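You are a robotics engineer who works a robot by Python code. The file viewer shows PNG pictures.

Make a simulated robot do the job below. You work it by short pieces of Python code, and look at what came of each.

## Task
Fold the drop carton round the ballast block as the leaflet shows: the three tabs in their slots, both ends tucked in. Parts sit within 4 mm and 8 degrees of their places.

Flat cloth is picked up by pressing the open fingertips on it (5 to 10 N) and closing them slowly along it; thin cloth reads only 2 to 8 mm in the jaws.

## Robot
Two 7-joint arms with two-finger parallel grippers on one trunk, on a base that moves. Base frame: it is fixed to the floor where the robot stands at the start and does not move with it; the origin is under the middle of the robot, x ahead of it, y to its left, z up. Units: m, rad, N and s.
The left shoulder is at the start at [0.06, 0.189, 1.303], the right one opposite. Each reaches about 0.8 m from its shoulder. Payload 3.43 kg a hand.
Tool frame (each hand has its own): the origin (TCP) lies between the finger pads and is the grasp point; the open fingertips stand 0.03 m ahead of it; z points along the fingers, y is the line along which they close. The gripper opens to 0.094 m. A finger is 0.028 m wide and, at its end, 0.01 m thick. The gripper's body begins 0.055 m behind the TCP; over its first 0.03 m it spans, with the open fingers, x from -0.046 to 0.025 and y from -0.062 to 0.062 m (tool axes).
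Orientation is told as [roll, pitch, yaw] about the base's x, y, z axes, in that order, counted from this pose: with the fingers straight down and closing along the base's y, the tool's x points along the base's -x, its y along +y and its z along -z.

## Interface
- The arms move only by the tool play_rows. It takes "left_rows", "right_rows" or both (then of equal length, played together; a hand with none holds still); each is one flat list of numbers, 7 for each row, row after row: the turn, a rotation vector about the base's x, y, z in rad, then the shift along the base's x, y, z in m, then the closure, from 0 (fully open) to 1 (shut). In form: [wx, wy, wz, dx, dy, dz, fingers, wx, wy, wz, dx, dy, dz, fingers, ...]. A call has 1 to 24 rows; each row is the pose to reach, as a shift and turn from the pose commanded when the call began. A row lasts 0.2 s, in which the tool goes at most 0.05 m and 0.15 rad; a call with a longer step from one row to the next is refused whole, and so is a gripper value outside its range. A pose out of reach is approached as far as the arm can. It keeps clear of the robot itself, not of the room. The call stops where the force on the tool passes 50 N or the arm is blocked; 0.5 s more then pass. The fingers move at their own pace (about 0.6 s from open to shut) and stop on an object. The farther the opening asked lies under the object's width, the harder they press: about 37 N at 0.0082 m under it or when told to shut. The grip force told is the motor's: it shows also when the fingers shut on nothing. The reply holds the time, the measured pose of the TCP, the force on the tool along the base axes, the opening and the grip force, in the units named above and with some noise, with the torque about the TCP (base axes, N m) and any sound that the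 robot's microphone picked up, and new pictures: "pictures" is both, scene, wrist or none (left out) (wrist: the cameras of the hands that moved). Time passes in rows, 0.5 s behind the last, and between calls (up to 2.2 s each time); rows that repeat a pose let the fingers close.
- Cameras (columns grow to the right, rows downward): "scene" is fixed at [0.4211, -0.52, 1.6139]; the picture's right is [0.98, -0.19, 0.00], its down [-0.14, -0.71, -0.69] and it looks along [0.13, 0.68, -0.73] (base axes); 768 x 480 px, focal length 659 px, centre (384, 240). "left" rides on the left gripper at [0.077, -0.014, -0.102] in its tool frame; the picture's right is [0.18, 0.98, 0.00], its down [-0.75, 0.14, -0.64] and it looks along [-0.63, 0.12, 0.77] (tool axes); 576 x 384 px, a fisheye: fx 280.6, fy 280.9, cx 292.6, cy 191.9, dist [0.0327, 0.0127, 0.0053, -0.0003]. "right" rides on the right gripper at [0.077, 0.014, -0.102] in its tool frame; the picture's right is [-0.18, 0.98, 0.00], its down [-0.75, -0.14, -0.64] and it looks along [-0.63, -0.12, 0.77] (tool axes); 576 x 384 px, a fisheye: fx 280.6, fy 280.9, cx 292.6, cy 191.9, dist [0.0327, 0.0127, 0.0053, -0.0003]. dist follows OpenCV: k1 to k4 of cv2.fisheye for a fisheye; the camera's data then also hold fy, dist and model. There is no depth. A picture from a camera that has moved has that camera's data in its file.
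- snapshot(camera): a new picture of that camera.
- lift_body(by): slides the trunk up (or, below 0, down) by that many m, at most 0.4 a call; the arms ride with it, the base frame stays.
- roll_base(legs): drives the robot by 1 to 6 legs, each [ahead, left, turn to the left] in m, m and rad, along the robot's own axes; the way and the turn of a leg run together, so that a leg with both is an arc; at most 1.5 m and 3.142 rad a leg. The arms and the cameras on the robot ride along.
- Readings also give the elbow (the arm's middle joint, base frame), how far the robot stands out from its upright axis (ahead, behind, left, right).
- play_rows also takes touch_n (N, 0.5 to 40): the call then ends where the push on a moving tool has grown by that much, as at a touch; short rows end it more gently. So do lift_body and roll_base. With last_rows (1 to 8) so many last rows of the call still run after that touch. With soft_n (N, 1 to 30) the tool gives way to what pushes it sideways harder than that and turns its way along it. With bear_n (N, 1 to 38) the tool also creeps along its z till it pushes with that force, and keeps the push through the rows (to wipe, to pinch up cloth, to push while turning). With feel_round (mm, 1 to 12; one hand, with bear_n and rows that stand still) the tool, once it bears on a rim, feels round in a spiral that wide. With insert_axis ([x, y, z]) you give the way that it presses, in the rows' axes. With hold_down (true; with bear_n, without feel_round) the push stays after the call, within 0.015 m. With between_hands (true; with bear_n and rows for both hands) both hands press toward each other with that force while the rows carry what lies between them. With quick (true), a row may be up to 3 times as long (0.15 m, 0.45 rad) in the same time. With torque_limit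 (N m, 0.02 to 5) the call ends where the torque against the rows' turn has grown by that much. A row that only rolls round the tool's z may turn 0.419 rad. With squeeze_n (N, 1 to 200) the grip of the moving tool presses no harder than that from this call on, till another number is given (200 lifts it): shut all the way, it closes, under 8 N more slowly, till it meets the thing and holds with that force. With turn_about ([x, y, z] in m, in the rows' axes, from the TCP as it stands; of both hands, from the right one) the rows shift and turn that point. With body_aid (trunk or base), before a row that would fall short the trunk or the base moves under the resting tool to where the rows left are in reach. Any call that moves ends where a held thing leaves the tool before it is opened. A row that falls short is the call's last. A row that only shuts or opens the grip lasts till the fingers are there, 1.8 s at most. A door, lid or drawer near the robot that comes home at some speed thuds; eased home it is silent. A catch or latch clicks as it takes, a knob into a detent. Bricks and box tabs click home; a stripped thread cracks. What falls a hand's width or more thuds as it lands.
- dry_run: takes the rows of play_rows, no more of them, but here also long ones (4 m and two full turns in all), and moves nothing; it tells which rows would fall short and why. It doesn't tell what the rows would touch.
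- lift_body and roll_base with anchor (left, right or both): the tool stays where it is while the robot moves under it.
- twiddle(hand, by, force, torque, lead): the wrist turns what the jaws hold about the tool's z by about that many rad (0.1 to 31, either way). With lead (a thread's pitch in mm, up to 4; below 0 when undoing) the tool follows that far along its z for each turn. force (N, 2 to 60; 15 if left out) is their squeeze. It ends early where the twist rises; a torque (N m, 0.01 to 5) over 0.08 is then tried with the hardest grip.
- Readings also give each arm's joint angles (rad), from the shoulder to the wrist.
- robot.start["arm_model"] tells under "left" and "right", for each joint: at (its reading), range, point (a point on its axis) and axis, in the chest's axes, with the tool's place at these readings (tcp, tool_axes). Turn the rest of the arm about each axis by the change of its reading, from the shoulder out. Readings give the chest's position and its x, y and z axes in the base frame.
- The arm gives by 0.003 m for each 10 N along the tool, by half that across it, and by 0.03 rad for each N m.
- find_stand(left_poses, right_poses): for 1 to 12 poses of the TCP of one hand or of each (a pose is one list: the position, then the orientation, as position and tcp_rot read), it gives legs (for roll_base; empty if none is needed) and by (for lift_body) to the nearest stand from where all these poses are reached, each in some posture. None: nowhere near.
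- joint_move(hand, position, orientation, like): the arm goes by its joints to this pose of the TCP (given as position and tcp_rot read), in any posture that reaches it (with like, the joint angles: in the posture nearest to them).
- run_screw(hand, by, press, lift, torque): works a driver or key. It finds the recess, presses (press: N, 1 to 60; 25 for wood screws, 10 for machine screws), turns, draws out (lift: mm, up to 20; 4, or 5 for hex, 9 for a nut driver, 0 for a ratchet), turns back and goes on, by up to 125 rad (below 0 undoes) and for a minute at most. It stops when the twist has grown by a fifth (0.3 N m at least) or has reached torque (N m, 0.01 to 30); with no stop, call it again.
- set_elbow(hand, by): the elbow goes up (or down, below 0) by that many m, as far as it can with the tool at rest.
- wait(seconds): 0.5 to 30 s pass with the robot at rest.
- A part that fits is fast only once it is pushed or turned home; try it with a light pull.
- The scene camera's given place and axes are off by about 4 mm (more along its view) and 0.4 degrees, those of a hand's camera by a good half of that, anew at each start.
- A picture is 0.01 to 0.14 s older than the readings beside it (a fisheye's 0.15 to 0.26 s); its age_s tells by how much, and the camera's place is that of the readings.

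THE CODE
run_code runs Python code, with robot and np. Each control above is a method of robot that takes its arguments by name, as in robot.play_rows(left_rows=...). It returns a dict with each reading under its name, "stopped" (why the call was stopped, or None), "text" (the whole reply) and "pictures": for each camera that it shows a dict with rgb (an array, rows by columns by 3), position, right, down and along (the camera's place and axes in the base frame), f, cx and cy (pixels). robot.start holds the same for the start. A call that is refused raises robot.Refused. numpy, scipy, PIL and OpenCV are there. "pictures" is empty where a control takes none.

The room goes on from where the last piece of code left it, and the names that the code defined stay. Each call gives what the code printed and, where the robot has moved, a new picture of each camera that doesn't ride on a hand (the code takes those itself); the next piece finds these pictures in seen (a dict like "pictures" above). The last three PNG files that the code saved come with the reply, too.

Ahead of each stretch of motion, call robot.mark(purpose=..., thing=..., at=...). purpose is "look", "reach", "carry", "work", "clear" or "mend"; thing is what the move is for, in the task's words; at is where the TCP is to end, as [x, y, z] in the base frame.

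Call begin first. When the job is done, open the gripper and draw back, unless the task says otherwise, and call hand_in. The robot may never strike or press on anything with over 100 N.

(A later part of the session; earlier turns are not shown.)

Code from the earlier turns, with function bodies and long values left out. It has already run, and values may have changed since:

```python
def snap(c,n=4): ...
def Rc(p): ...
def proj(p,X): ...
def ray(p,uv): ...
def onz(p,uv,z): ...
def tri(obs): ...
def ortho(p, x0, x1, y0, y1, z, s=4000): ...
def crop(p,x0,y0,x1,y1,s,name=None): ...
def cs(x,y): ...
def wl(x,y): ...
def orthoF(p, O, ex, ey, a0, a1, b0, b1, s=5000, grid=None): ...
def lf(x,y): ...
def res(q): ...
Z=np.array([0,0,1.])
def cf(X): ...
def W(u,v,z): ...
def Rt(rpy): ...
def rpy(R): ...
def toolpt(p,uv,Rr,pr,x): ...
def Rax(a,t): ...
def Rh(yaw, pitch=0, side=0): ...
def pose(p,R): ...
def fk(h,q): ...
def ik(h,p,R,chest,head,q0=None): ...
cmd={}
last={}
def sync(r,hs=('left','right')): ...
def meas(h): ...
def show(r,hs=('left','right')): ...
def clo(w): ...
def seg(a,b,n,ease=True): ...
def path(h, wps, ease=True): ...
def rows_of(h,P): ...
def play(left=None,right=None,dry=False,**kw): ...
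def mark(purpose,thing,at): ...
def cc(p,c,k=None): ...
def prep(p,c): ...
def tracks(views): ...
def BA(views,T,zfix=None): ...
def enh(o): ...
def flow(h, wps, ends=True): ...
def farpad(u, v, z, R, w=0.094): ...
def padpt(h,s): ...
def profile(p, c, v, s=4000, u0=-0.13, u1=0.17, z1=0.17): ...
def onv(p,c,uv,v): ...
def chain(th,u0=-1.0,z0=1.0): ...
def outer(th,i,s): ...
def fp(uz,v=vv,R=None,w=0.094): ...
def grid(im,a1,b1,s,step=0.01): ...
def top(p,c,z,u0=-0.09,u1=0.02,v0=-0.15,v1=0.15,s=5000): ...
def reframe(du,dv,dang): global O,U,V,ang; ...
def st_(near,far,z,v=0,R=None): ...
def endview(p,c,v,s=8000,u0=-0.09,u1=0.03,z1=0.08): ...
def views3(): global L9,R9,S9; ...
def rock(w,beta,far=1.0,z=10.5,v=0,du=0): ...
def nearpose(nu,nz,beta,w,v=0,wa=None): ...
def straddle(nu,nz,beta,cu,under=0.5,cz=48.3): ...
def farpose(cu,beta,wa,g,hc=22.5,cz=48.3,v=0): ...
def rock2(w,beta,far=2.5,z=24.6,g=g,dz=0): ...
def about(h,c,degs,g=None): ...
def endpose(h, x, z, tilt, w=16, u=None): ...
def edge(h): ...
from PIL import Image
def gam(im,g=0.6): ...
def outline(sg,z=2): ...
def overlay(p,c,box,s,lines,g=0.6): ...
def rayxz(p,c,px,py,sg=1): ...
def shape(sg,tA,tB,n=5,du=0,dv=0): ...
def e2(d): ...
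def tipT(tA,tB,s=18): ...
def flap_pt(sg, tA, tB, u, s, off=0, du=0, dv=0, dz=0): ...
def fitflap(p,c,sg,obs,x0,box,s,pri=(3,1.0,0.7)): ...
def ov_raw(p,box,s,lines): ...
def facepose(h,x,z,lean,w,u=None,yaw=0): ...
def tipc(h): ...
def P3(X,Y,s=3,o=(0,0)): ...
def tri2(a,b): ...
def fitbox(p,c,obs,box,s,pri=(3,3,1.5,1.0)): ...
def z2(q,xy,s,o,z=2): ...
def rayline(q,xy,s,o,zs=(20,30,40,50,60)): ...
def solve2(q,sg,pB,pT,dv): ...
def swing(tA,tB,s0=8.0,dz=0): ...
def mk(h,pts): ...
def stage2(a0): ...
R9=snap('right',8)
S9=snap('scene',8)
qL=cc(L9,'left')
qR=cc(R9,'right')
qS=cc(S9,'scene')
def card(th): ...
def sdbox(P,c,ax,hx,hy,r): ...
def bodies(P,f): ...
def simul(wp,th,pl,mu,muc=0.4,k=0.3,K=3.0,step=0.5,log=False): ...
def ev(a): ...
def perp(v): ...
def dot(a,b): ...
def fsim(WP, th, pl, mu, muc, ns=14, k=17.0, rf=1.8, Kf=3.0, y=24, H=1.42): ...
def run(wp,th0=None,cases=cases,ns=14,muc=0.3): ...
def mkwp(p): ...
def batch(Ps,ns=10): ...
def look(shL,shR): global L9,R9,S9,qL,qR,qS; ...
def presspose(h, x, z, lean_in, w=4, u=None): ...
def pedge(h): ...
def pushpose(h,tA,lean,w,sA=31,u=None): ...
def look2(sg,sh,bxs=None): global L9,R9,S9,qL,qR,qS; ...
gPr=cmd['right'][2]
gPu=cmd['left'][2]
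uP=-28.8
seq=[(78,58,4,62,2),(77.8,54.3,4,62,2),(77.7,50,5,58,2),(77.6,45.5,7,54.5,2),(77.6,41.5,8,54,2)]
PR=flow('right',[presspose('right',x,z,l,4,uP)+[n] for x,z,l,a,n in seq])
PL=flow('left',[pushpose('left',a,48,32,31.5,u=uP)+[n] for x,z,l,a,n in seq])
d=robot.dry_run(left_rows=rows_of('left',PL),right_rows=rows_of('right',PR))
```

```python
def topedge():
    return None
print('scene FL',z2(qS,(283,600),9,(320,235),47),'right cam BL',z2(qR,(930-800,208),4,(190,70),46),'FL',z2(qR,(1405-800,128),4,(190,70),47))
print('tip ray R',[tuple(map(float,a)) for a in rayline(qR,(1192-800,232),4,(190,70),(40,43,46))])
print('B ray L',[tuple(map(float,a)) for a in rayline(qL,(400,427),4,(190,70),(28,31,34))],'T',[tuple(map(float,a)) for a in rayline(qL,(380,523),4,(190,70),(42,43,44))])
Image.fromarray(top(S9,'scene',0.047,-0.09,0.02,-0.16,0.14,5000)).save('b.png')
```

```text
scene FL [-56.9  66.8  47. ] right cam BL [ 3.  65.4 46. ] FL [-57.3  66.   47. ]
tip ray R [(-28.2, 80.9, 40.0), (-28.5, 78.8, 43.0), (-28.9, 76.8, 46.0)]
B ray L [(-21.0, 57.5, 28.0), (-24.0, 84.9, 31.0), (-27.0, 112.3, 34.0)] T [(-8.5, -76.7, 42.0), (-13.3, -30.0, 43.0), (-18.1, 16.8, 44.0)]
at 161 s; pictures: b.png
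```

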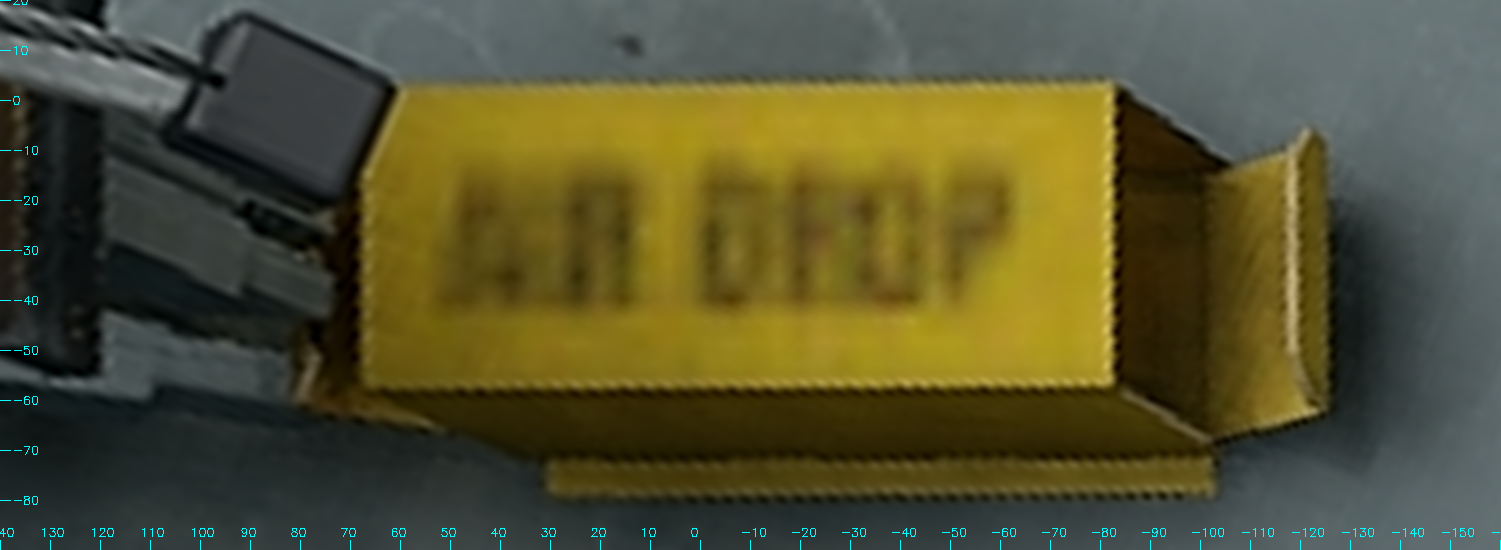

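```python
reframe(0,-0.0078,0);sync(last);print(edge('left'),'|',pedge('right'));uP=-29.0
seq=[(81,42,8,45,34,2),(78.2,40,8,48.5,33,2),(77.8,39.5,8,53,32,2),(77.6,40,8,60,31.5,2),(77.6,41,8,66,31.5,2),(77.6,42.5,9,71,31.5,2)]
PR=flow('right',[presspose('right',x,z,l,4,uP)+[n] for x,z,l,a,s,n in seq]);PL=flow('left',[pushpose('left',a,48,32,s,u=uP)+[n] for x,z,l,a,s,n in seq])
for a in PR: a[2]=gPr
for a in PL: a[2]=gPu
d=robot.dry_run(left_rows=rows_of('left',PL),right_rows=rows_of('right',PR));print(d['text'][:300])
mark('work','left end flap',PL[-1][0])
r=play(left=PL,right=PR)
print(edge('left'),'|',pedge('right'))
look2(1,(71,106))
Image.fromarray(top(S9,'scene',0.047,-0.09,0.02,-0.16,0.14,5000)).save('b.png')
```

```text
u -30.1 x 95.8 z 24.4 tilt 47.6 | plate u -30.4 x 84.9 z 43.9 lean_in 8.0
max step 0.0025 0.012 rows 12
max step 0.002 0.006 rows 12
every row is in reach
t 164.2 stopped: None
  > left joints allow a turn about the tool's z of: [0.349, -6.109]
  > right joints allow a turn about the tool's z of: [4.712, -1.222]
  > stops so far: 1, the hardest at 53 N
  left uvz mm [-27.1 116.6  42.1] err [1.9 3.2 1.8] [-0.1 -0.1 -0.4] F [-0.5  1.7  0.3] M [0.07 0.   0.  ] w 0.0317 gf 0.1
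  right uvz mm [-29.   86.2  73.4] err [ 0.  -0.5 -0.9] [-0.1 -0.2  0. ] F [-0.1 -1.9  1.1] M [-0.06  0.02  0.  ] w 0.0052 gf 0.1
u -27.3 x 84.9 z 32.5 tilt 48.1 | plate u -28.9 x 77.0 z 41.6 lean_in 8.9
at 164 s; pictures: scene, c.png, a.png, b.png
```

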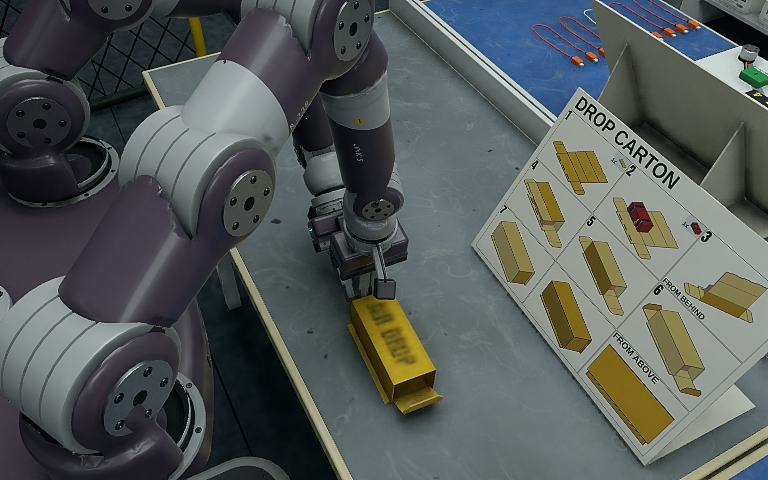

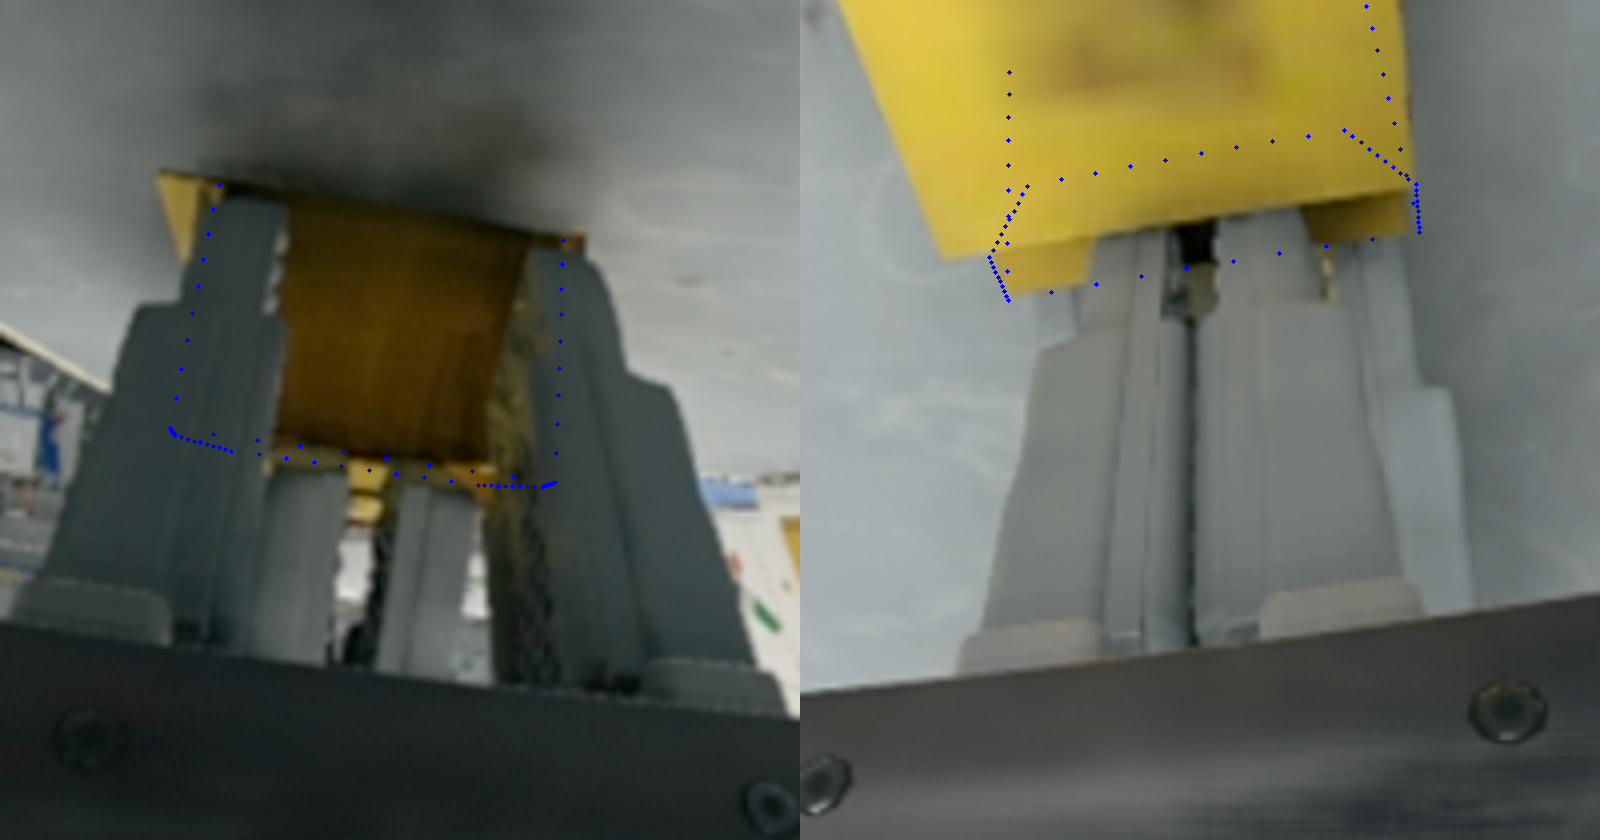

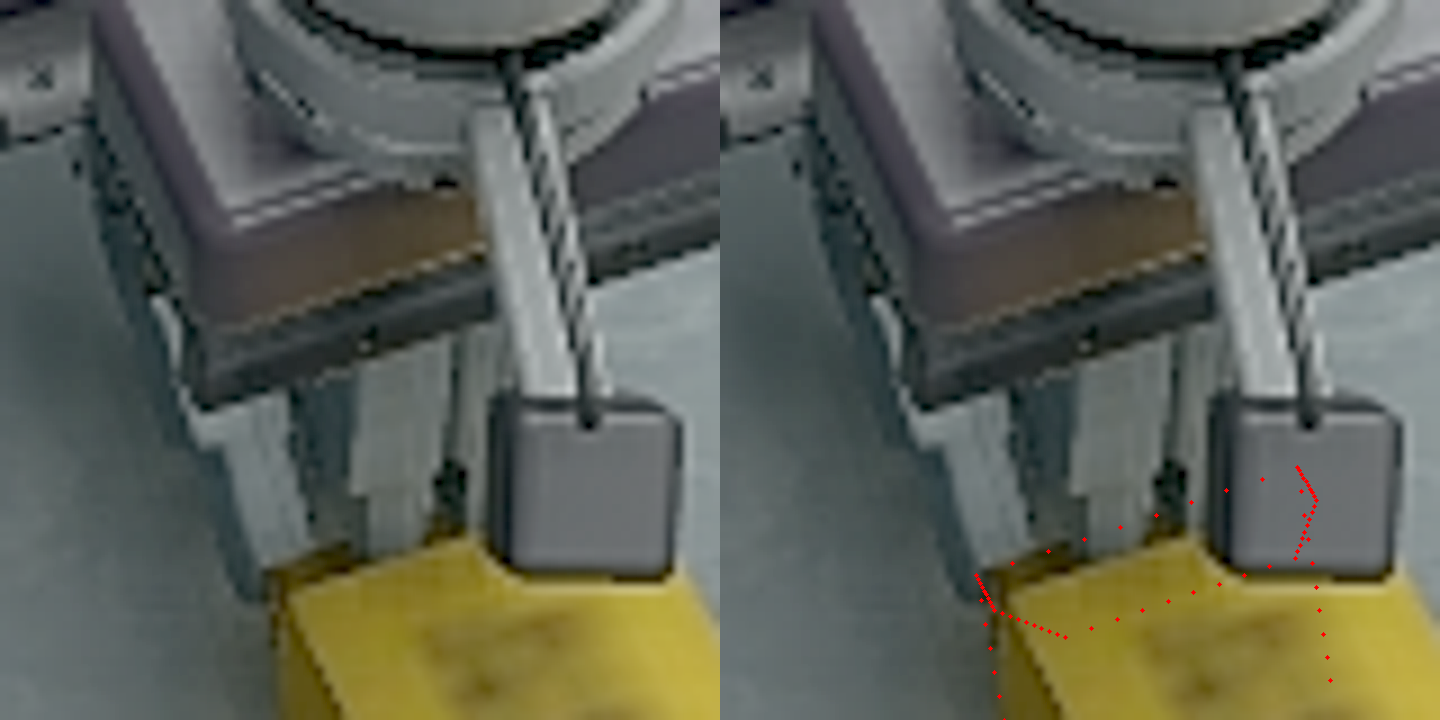

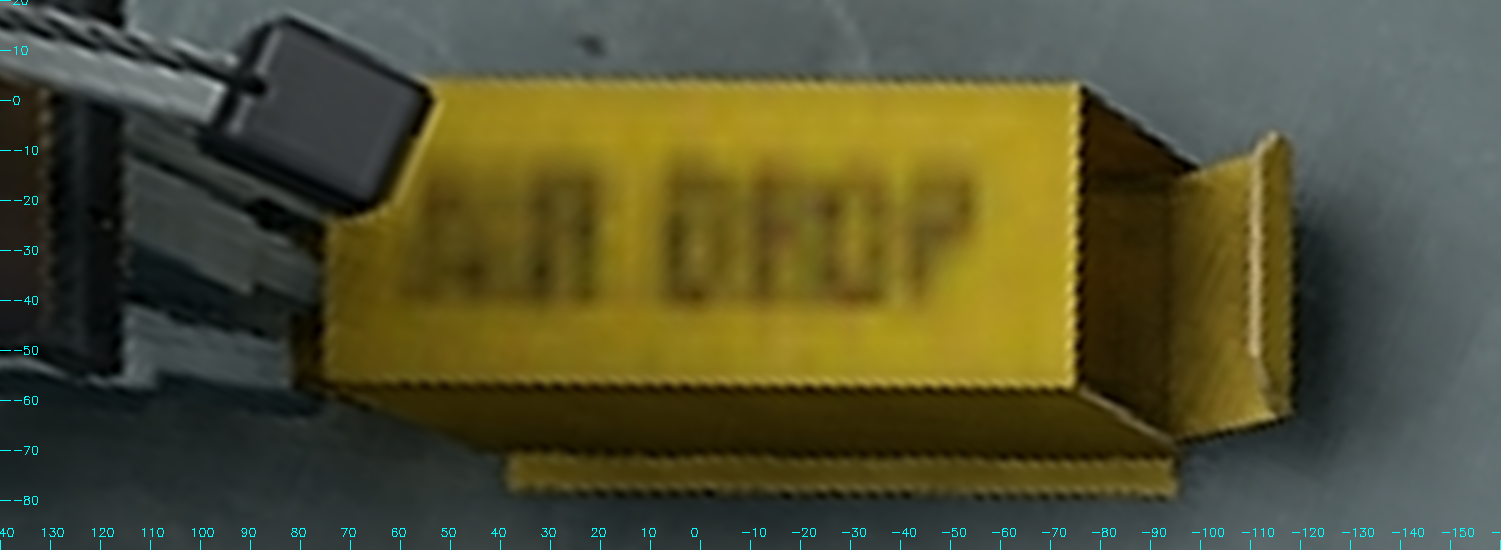

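```python
sync(last);uP=-28.8
PR=flow('right',[presspose('right',77,52,9,4,-27)+[2],presspose('right',52,53,7,4,-27)+[2],presspose('right',32,50,4,4,-27)+[2],presspose('right',30,43.8,4,4,-27)+[2],presspose('right',30,43.8,4,4,-27)+[11]])
for a in PR: a[2]=gPr
PL=flow('left',[endpose('left',83.5,32.5,48,32,uP)+[3],endpose('left',82.5,32.5,47,20,uP)+[5],endpose('left',77,33,45,20,uP)+[4],endpose('left',71,33,43,20,uP)+[4],endpose('left',71,33,43,20,uP)+[3]])
d=robot.dry_run(left_rows=rows_of('left',PL),right_rows=rows_of('right',PR));print(d['text'][:300])
mark('work','left end flap',PL[-1][0])
r=play(left=PL,right=PR)
print(edge('left'),'|',pedge('right'),r['left_mean force'],r['right_mean force'])
look2(1,(90,90))
Image.fromarray(top(S9,'scene',0.047,-0.09,0.02,-0.16,0.14,5000)).save('b.png')
```

```text
max step 0.0145 0.031 rows 19
max step 0.0021 0.011 rows 19
every row is in reach
t 168.0 stopped: None
  > left joints allow a turn about the tool's z of: [0.349, -6.109]
  > right joints allow a turn about the tool's z of: [4.363, -1.571]
  > stops so far: 1, the hardest at 53 N
  left uvz mm [-30.2 104.   43.9] err [-1.4  2.3 -1.5] [0.1 0.  0.3] F [-0.5 16.4 -5.4] M [ 0.38  0.   -0.08] w 0.0199 gf 0.1
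  right uvz mm [-26.1  39.8  77.6] err [ 0.9 -2.1  2.9] [-0.5 -0.3 -0.1] F [  1.9 -10.   17.3] M [-0.54 -0.03  0.02] w 0.0052 gf 0.1
u -30.1 x 73.4 z 31.4 tilt 42.9 | plate u -26.0 x 27.6 z 46.8 lean_in 3.5 [-4.02, 15.7, -5.34] [4.05, -9.23, 17.18]
at 168 s; pictures: scene, c.png, a.png, b.png
```

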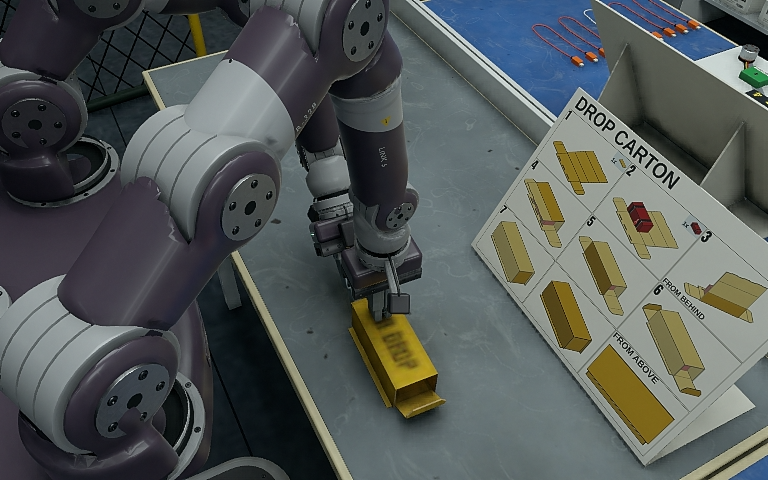

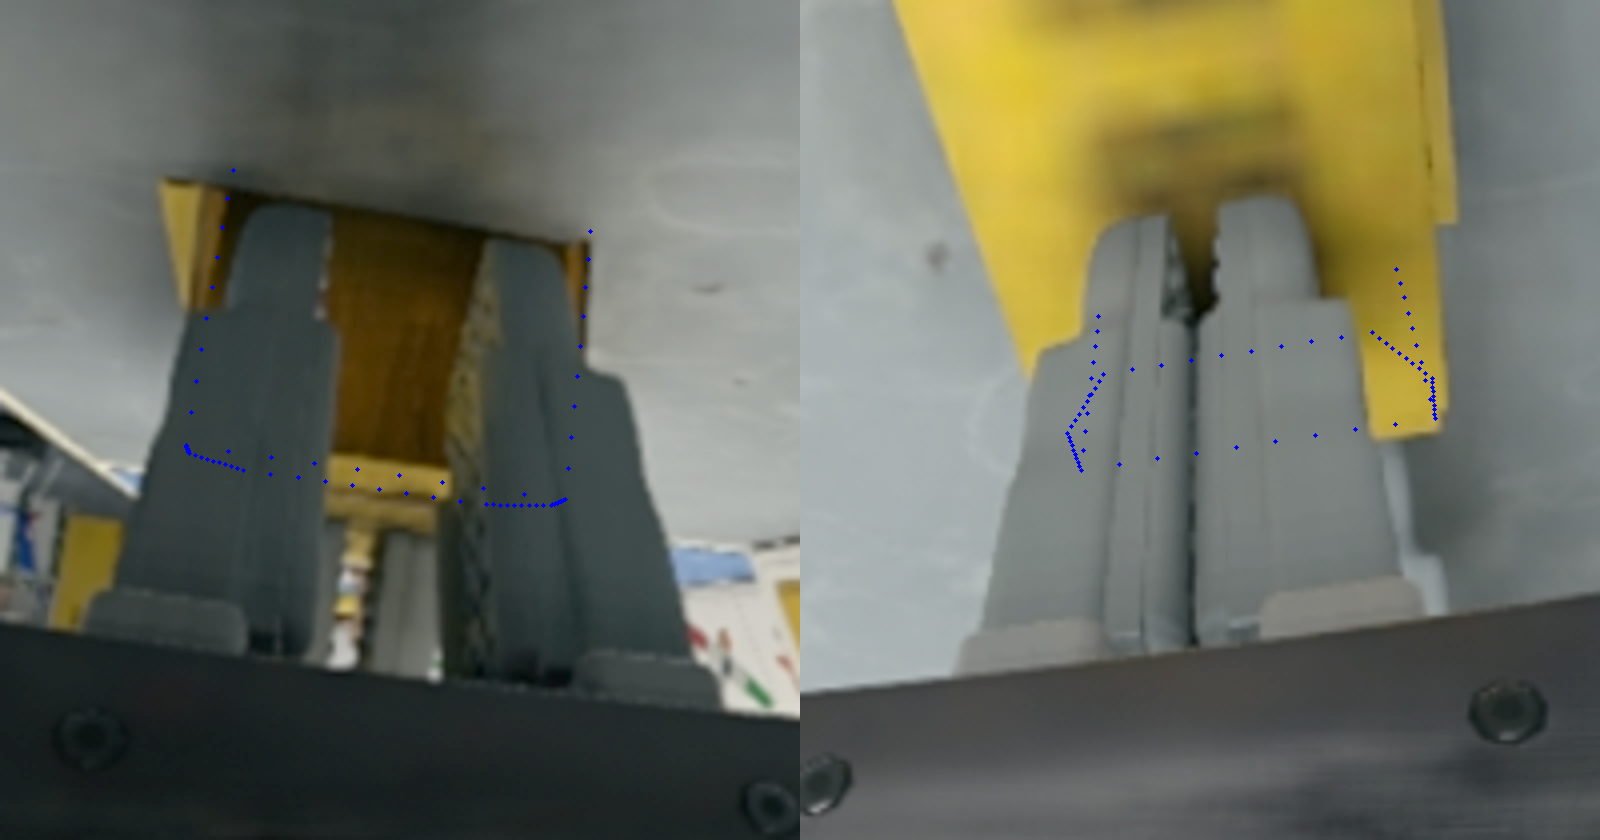

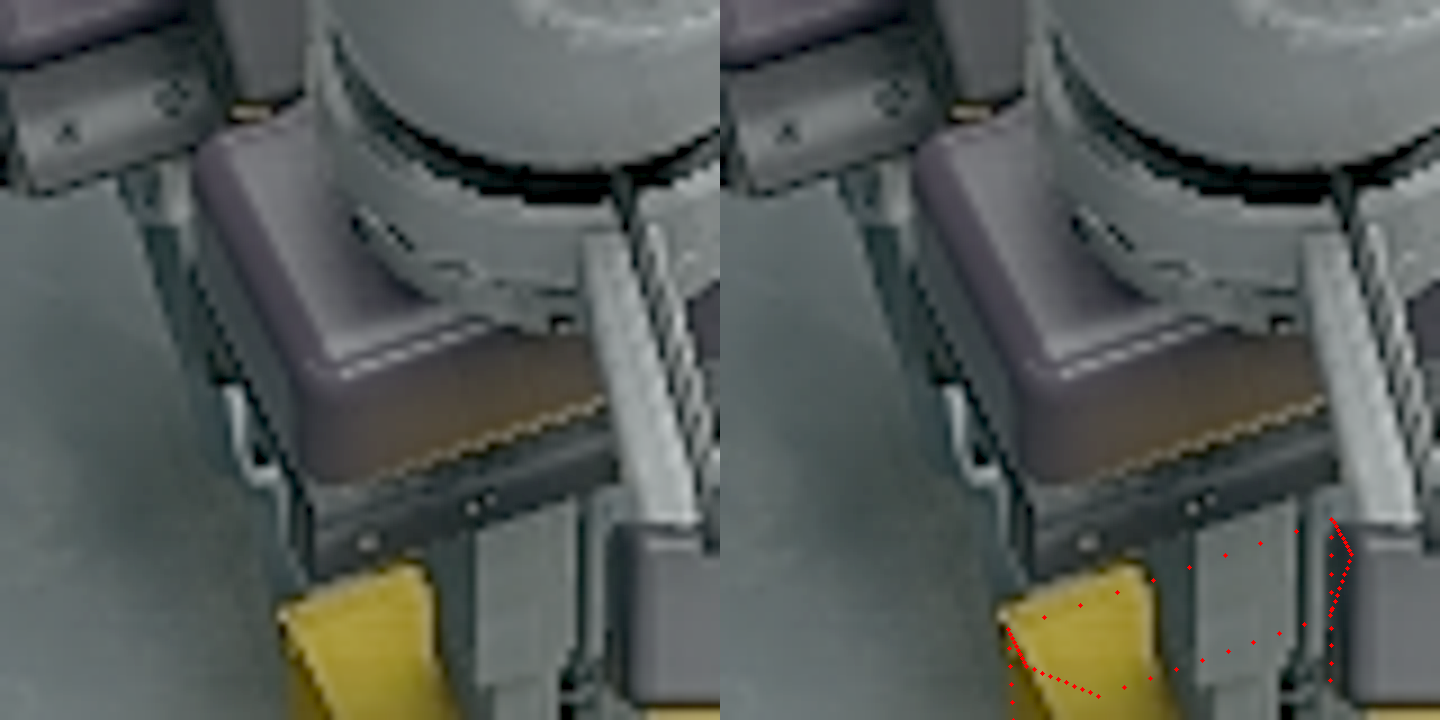

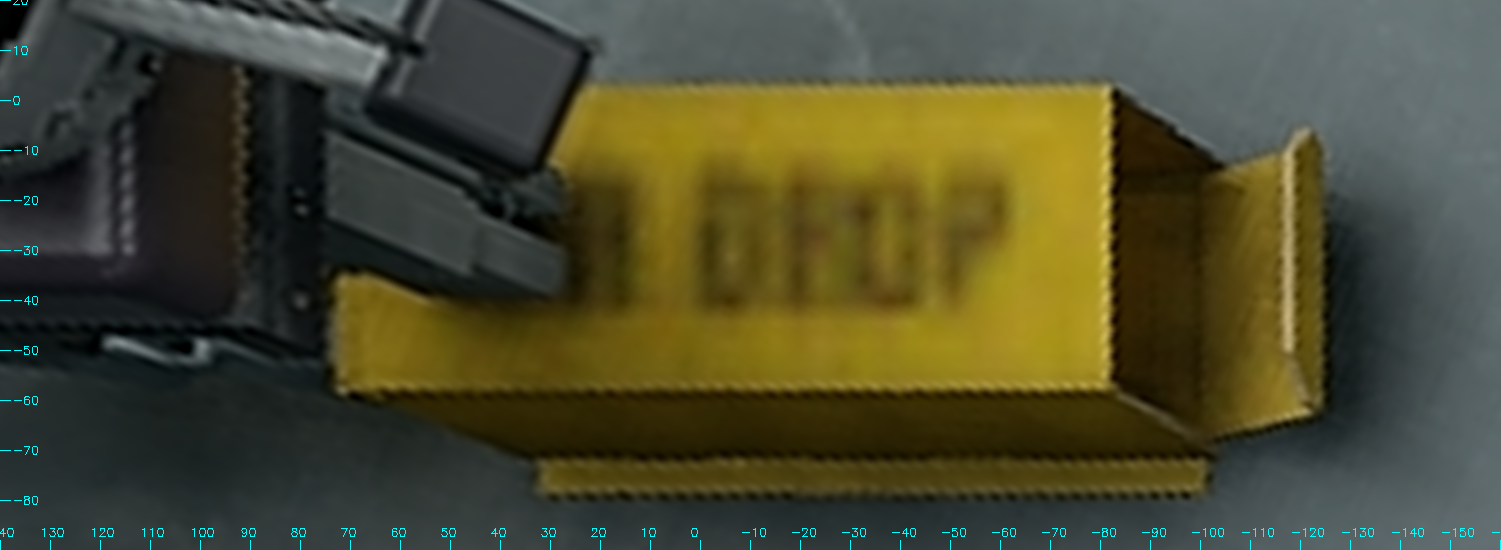

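```python
reframe(0,-0.0063,0);print(edge('left'),'|',pedge('right'))
# both hands are loaded: keep the commanded poses as the reference
uP=-29.0
PL=flow('left',[endpose('left',81.2,32,43,20,uP)+[3],endpose('left',82.0,34,36,20,uP)+[4],endpose('left',82.8,37,25,20,uP)+[6],endpose('left',82.8,37,25,20,uP)+[4]])
gPu=cmd['left'][2]
for a in PL: a[2]=gPu
p0,R0_,g0=cmd['right']
PR=flow('right',[[p0,R0_,g0,2],[p0+Z*0.012,R0_,g0,2],endpose('right',35,62,0,20,-27.5)+[5],endpose('right',77,56,-3,34,-27.5)+[4],endpose('right',77.5,39,-2,34,-27.5)+[4]])
d=robot.dry_run(left_rows=rows_of('left',PL),right_rows=rows_of('right',PR));print(d['text'][:300])
mark('reach','carton',PR[-1][0])
r=play(left=PL,right=PR)
print(edge('left'),'|',edge('right'))
look2(1,(73,98))
Image.fromarray(top(S9,'scene',0.047,-0.09,0.02,-0.16,0.14,5000)).save('b.png')
```

```text
u -30.1 x 79.7 z 31.4 tilt 42.9 | plate u -26.0 x 33.9 z 46.8 lean_in 3.5
max step 0.002 0.042 rows 17
max step 0.0256 0.018 rows 17
every row is in reach
t 172.6 stopped: None
  > left joints allow a turn about the tool's z of: [0.873, -5.934]
  > right joints allow a turn about the tool's z of: [4.189, -2.269]
  > stops so far: 1, the hardest at 53 N
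  left uvz mm [-31.8 106.3  58.7] err [-2.8 -1.9  0.4] [-0.4  0.  -0.2] F [0.3 0.3 0.3] M [-0.   -0.02  0.01] w 0.0199 gf 0.0
  right uvz mm [-28.3 -90.8  78.1] err [-0.8 -0.4  8.6] [ 0.8 -0.6 -0.1] F [ 7.3 -2.1 37.4] M [ 0.46  0.37 -0.02] w 0.034 gf 0.0
u -31.8 x 80.7 z 37.6 tilt 25.4 | u -28.0 x 77.4 z 47.8 tilt -1.2
at 173 s; pictures: scene, c.png, a.png, b.png
```

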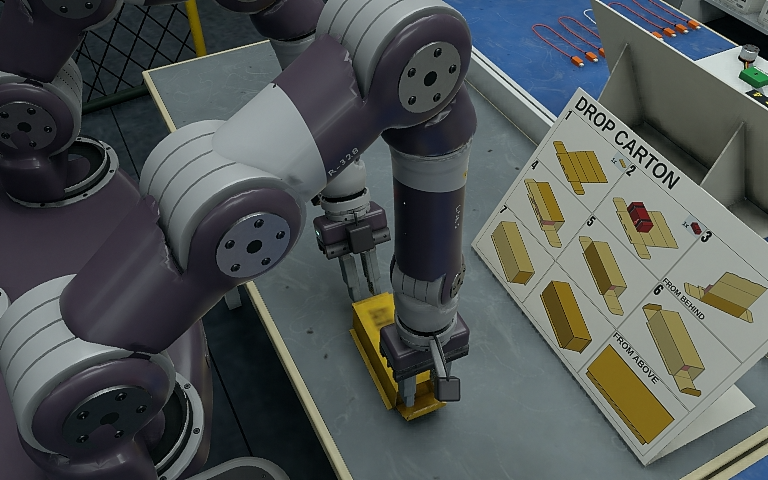

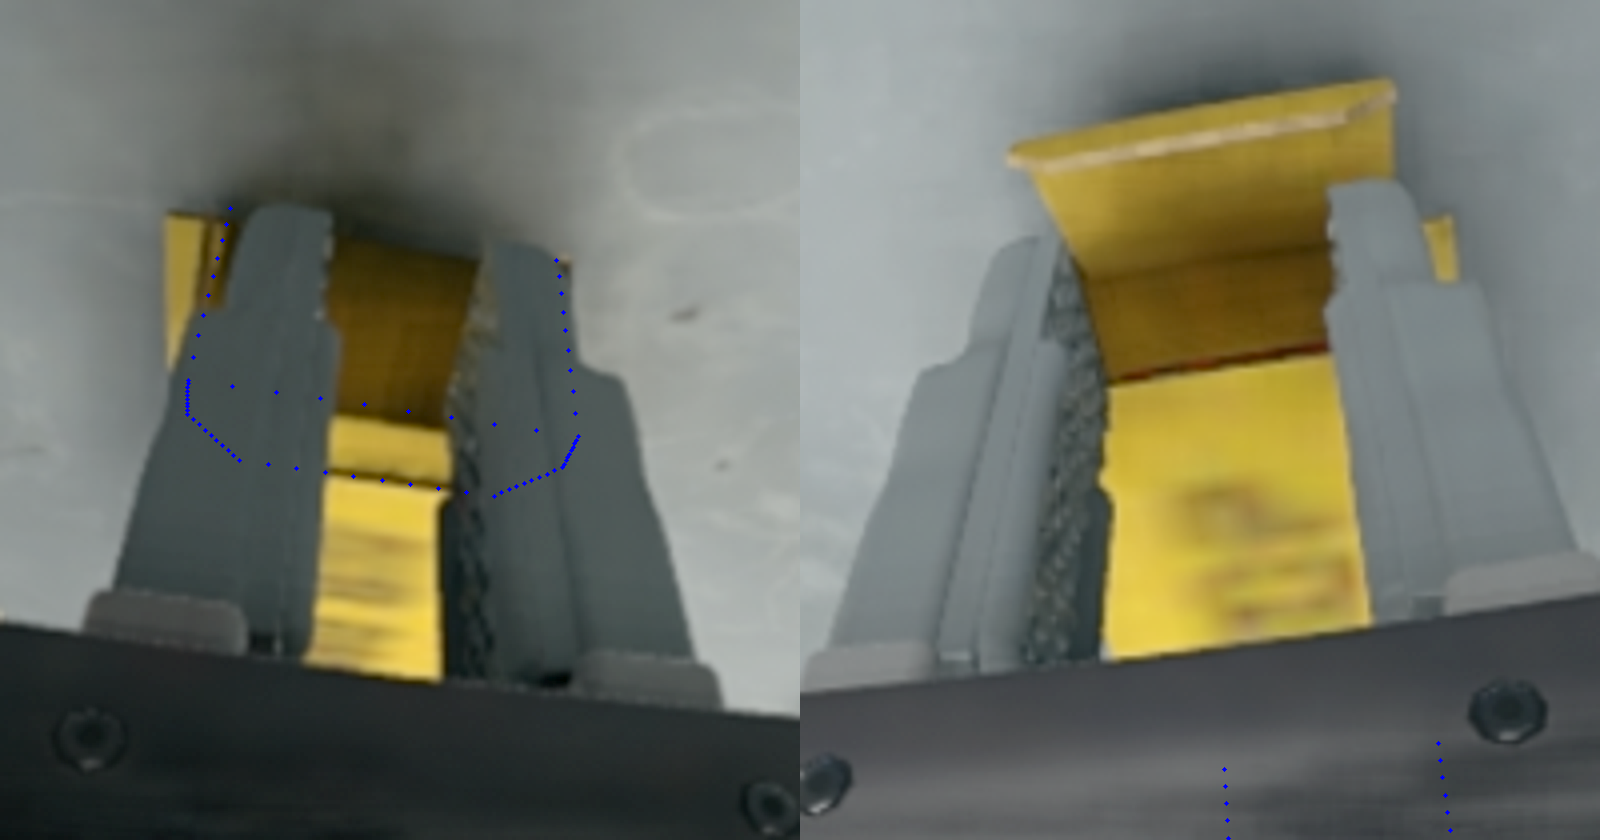

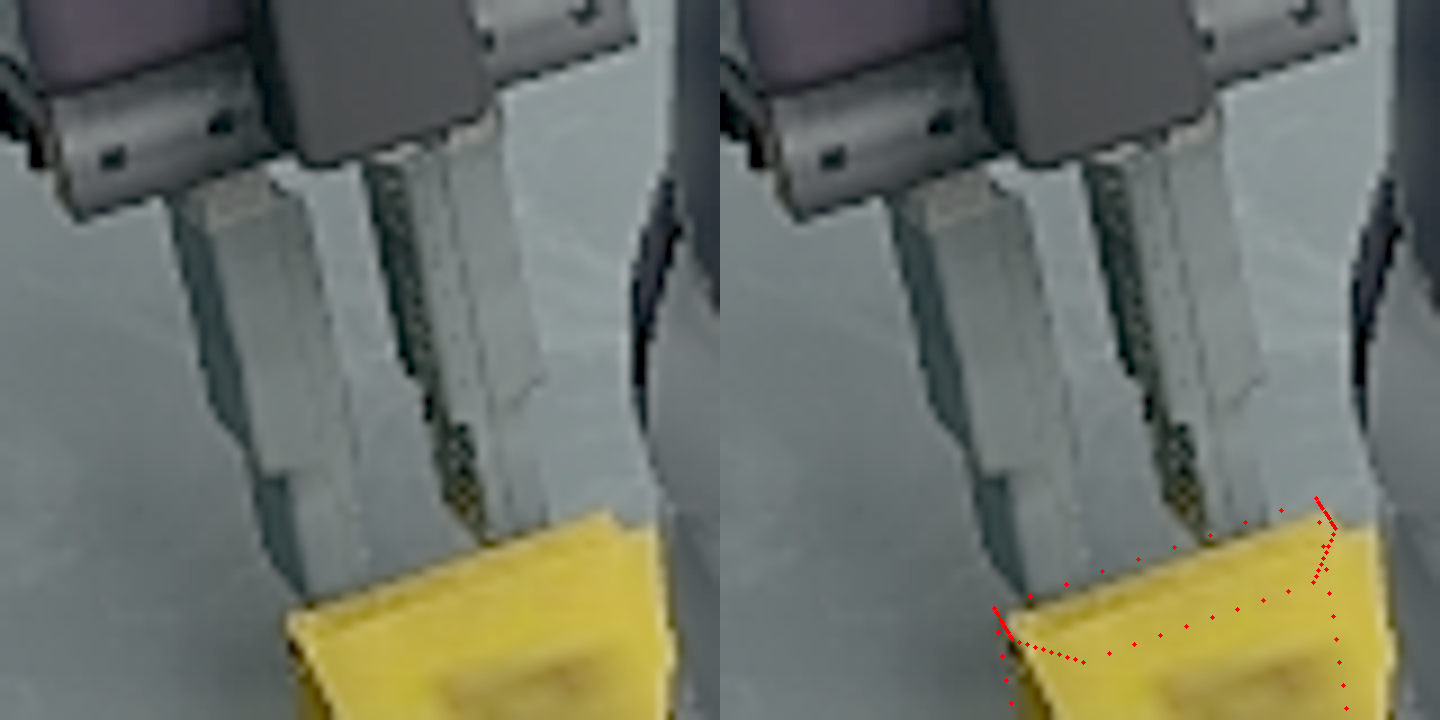

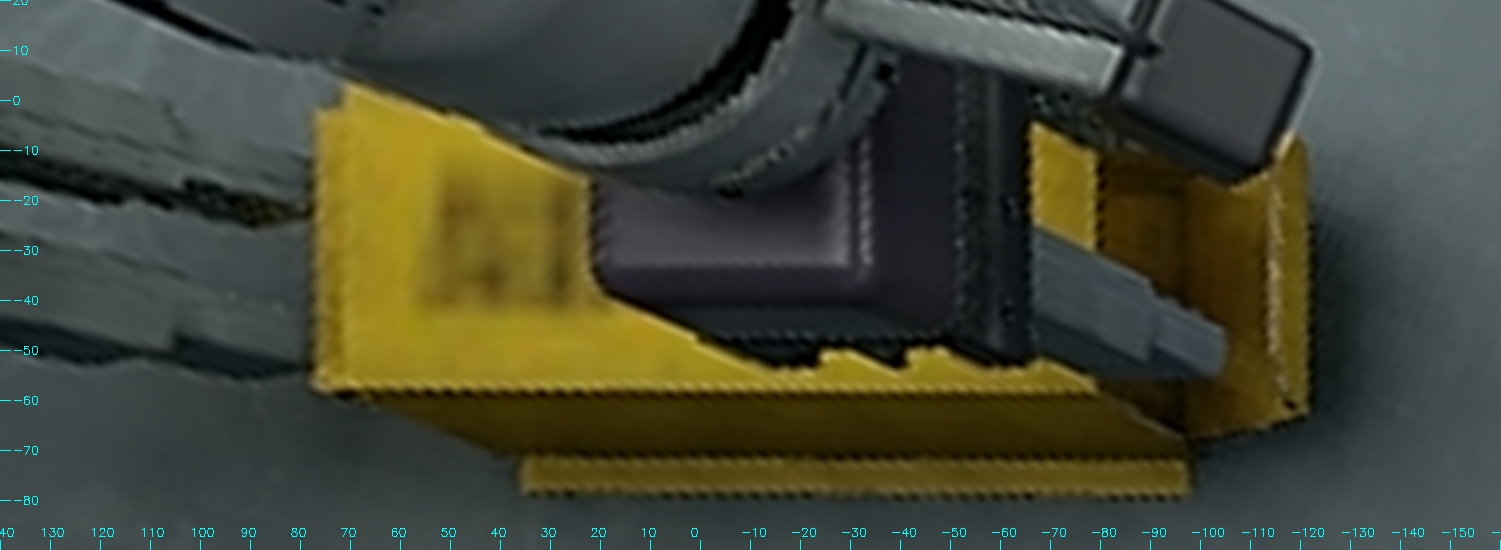

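```python
print('right cam top edge',z2(qR,(1220-800,368),4,(190,70),47),'tip',[tuple(map(float,a)) for a in rayline(qR,(1200-800,141),4,(190,70),(40,44))])
reframe(0,-0.0039,0)
PR=flow('right',[endpose('right',73.7,49.5,-2,34,-27.5)+[2],endpose('right',79,49,-3,34,-27.5)+[2],endpose('right',79,39,-3,34,-27.5)+[3],endpose('right',76.5,39,-2,34,-27.5)+[2]])
for a in PR: a[2]=cmd['right'][2]
mark('mend','carton',PR[-1][0])
r=play(right=PR)
print(edge('left'),'|',edge('right'))
look2(1,(73,98))
Image.fromarray(top(S9,'scene',0.047,-0.09,0.02,-0.16,0.14,5000)).save('b.png')
```

```text
right cam top edge [-26.2 -81.   47. ] tip [(-29.4, -112.4, 40.0), (-29.7, -113.9, 44.0)]
max step 0.0072 0.012 rows 9
t 175.3 stopped: None
  > right joints allow a turn about the tool's z of: [4.189, -2.269]
  > stops so far: 1, the hardest at 53 N
  left uvz mm [-31.3 109.9  59. ] err [-2.3 -2.2  0.7] [-0.4 -0.1 -0.1] F [ 0.  -0.4 -0.8] M [0.02 0.01 0.01] w 0.0199 gf 0.0
  right uvz mm [-26.7 -88.2  68.4] err [ 0.8  1.2 -1.1] [-0.1 -0.   0.1] F [0.9 0.6 0. ] M [-0.02  0.04 -0.01] w 0.0343 gf 0.1
u -31.3 x 84.3 z 37.9 tilt 25.4 | u -26.7 x 75.3 z 37.9 tilt -2.1
at 175 s; pictures: scene, c.png, a.png, b.png
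```

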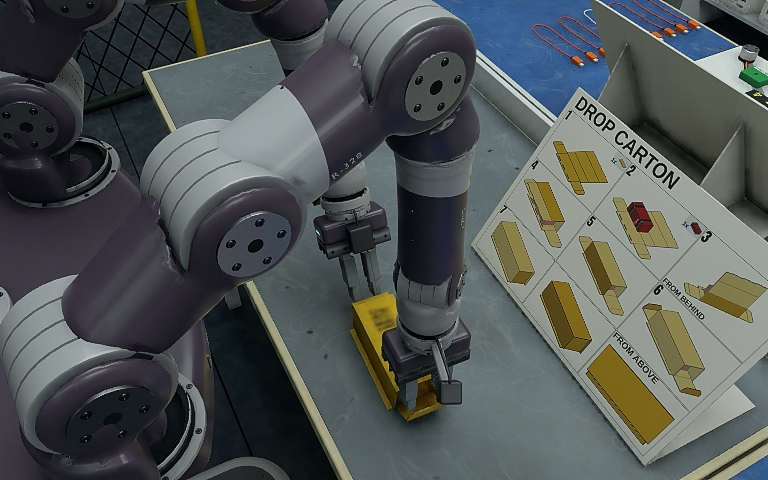

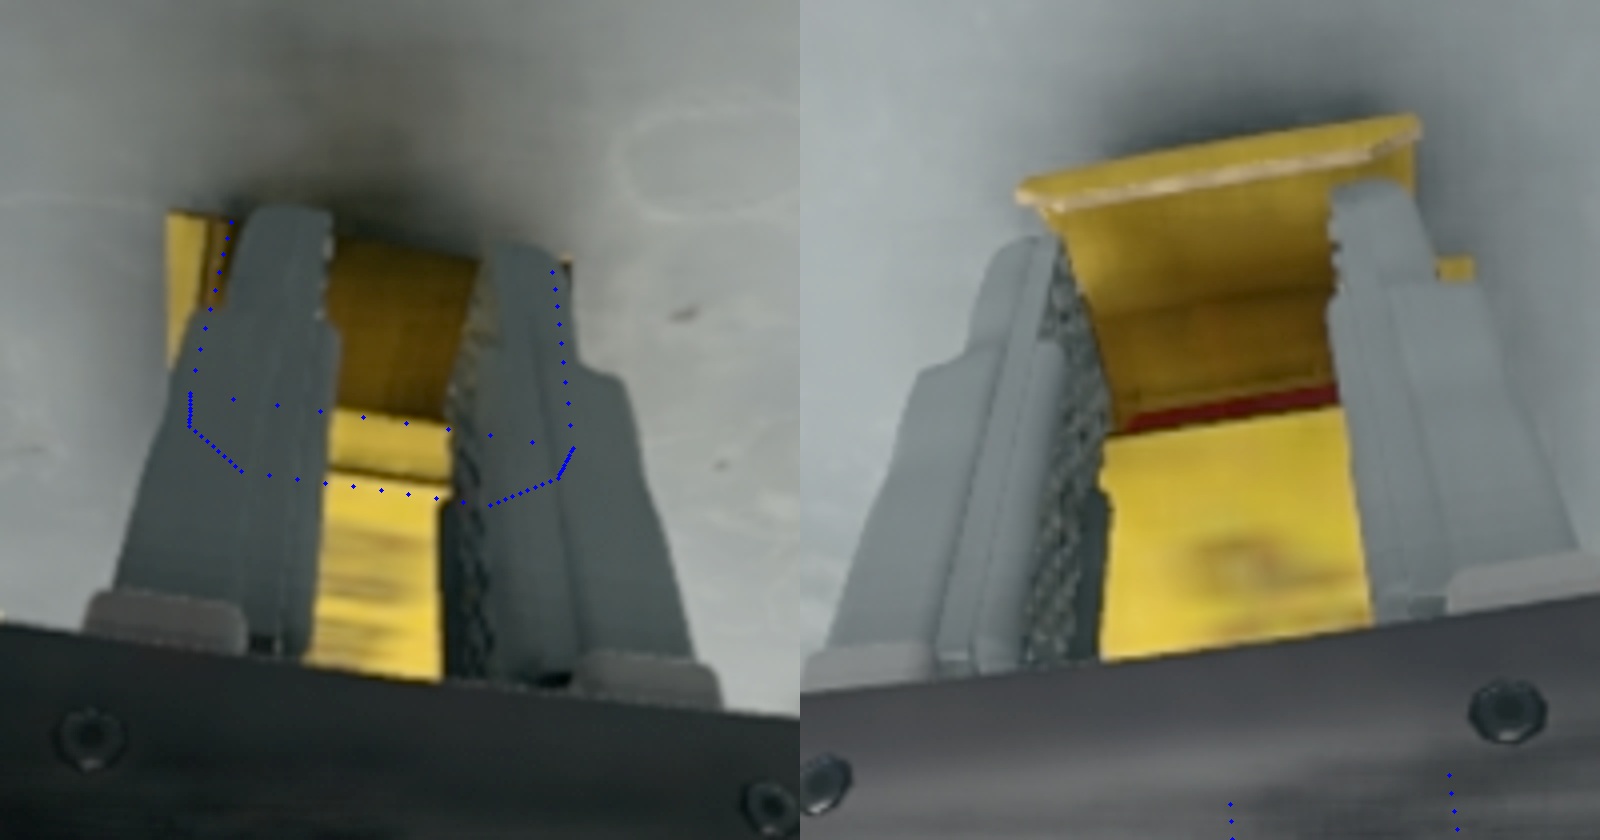

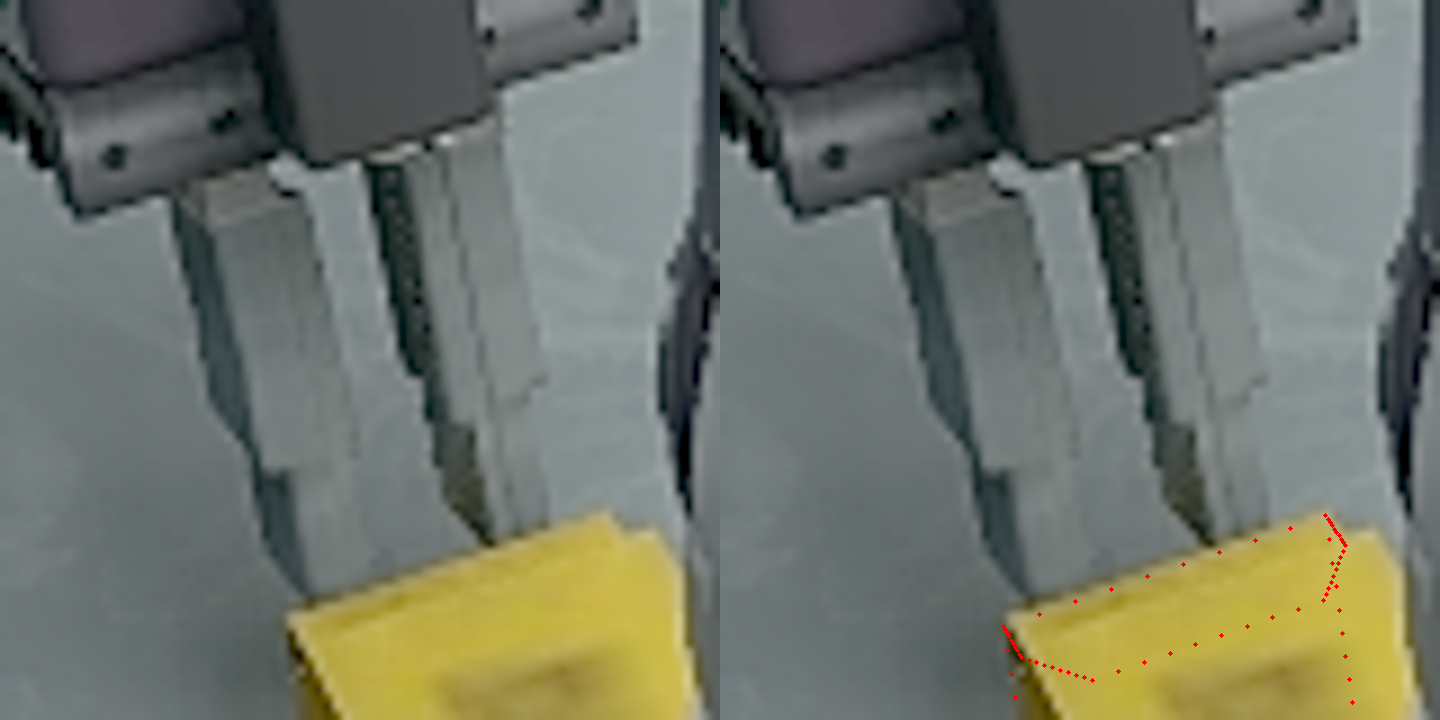

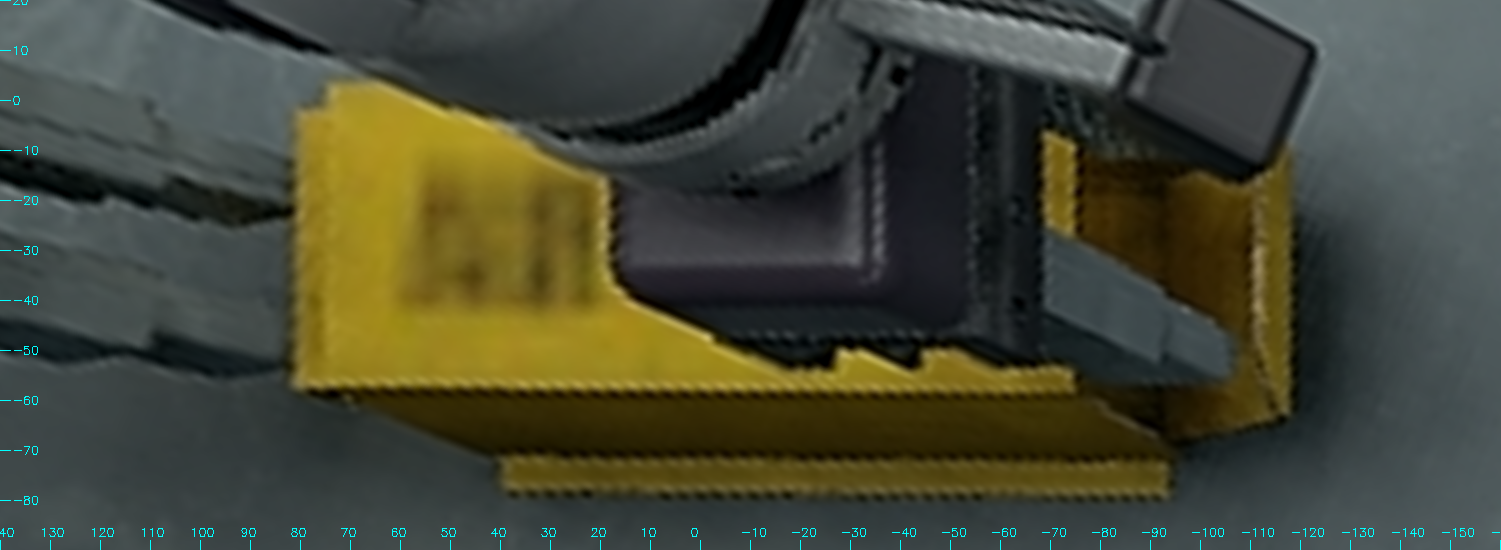

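```python
sync(last)
PL=path('left',[endpose('left',65.5,37.5,25,20,-28.5)[:2]+[None,14]],ease=False);PL+=[PL[-1]]*3
PR=path('right',[endpose('right',69.3,38,-2,34,-28.0)[:2]+[None,14]],ease=False);PR+=[PR[-1]]*3
mark('work','left end flap',endpose('left',71.3,37.5,25,20,-28.5)[0])
r=play(left=PL,right=PR,touch_n=33)
print(r['text'][:400]);print(edge('left'),'|',edge('right'),r.get('left_mean force'),r.get('right_mean force'))
look2(1,(90,90))
Image.fromarray(top(S9,'scene',0.047,-0.09,0.02,-0.16,0.14,5000)).save('b.png')
```

```text
t 178.9 stopped: stopped in row 15 (left hand): the force on the tool changed by as much as was asked; the commanded pose now lies on the row's line, as far along as the tool got
  > left joints allow a turn about the tool's z of: [0.873, -5.934]
  > right joints allow a turn about the tool's z of: [4.189, -2.269]
  > stops so far: 1, the hardest at 53 N
  > stopped in row 15 (left hand): the force on the tool changed by as much as was asked; the commanded pose now lies on the row's line, as far along as the tool got
  left uvz mm [-28.1 102.   57.3] err [0. 0. 0.] [0. 0. 0.] F [ 0.2  6.5 -1.9] M [ 0.16  0.   -0.01] w 0.0199 gf 0.0
  right uvz mm [-25.4 -89.8  70.1] err [0. 0. 0.] [0. 0. 0.] F [ 0.3 -7.1 -0.9] M [-0.14  0.    0.  ] w 0.0343 gf 0.0
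time: 178.9
left_position: [0.508, 0.0848, 0.8773]
left_tcp_rot: [-0.008, -0.393, -1.341]
left_force: [-1.3, 6.4, -1.9]
left_moment: [0.16, 0.04, -0.01]
left_width: 0.0199
left_gripper_force: 0.0
left_joint angles: [-0.225, 0.597, 0.796, 1.553, 1.276, 0.408, -2.632]
left_elbow: [0.4027, 0.1551, 1.3254]
right_position: [0.5536, -0.1015, 0.8901]
right_tcp_rot: [0.014, 0.062, 1.798]
right_force: [1.9
u -28.2 x 77.5 z 34.9 tilt 22.5 | u -25.8 x 77.7 z 39.3 tilt -3.6 None None
at 179 s; pictures: scene, c.png, a.png, b.png
```

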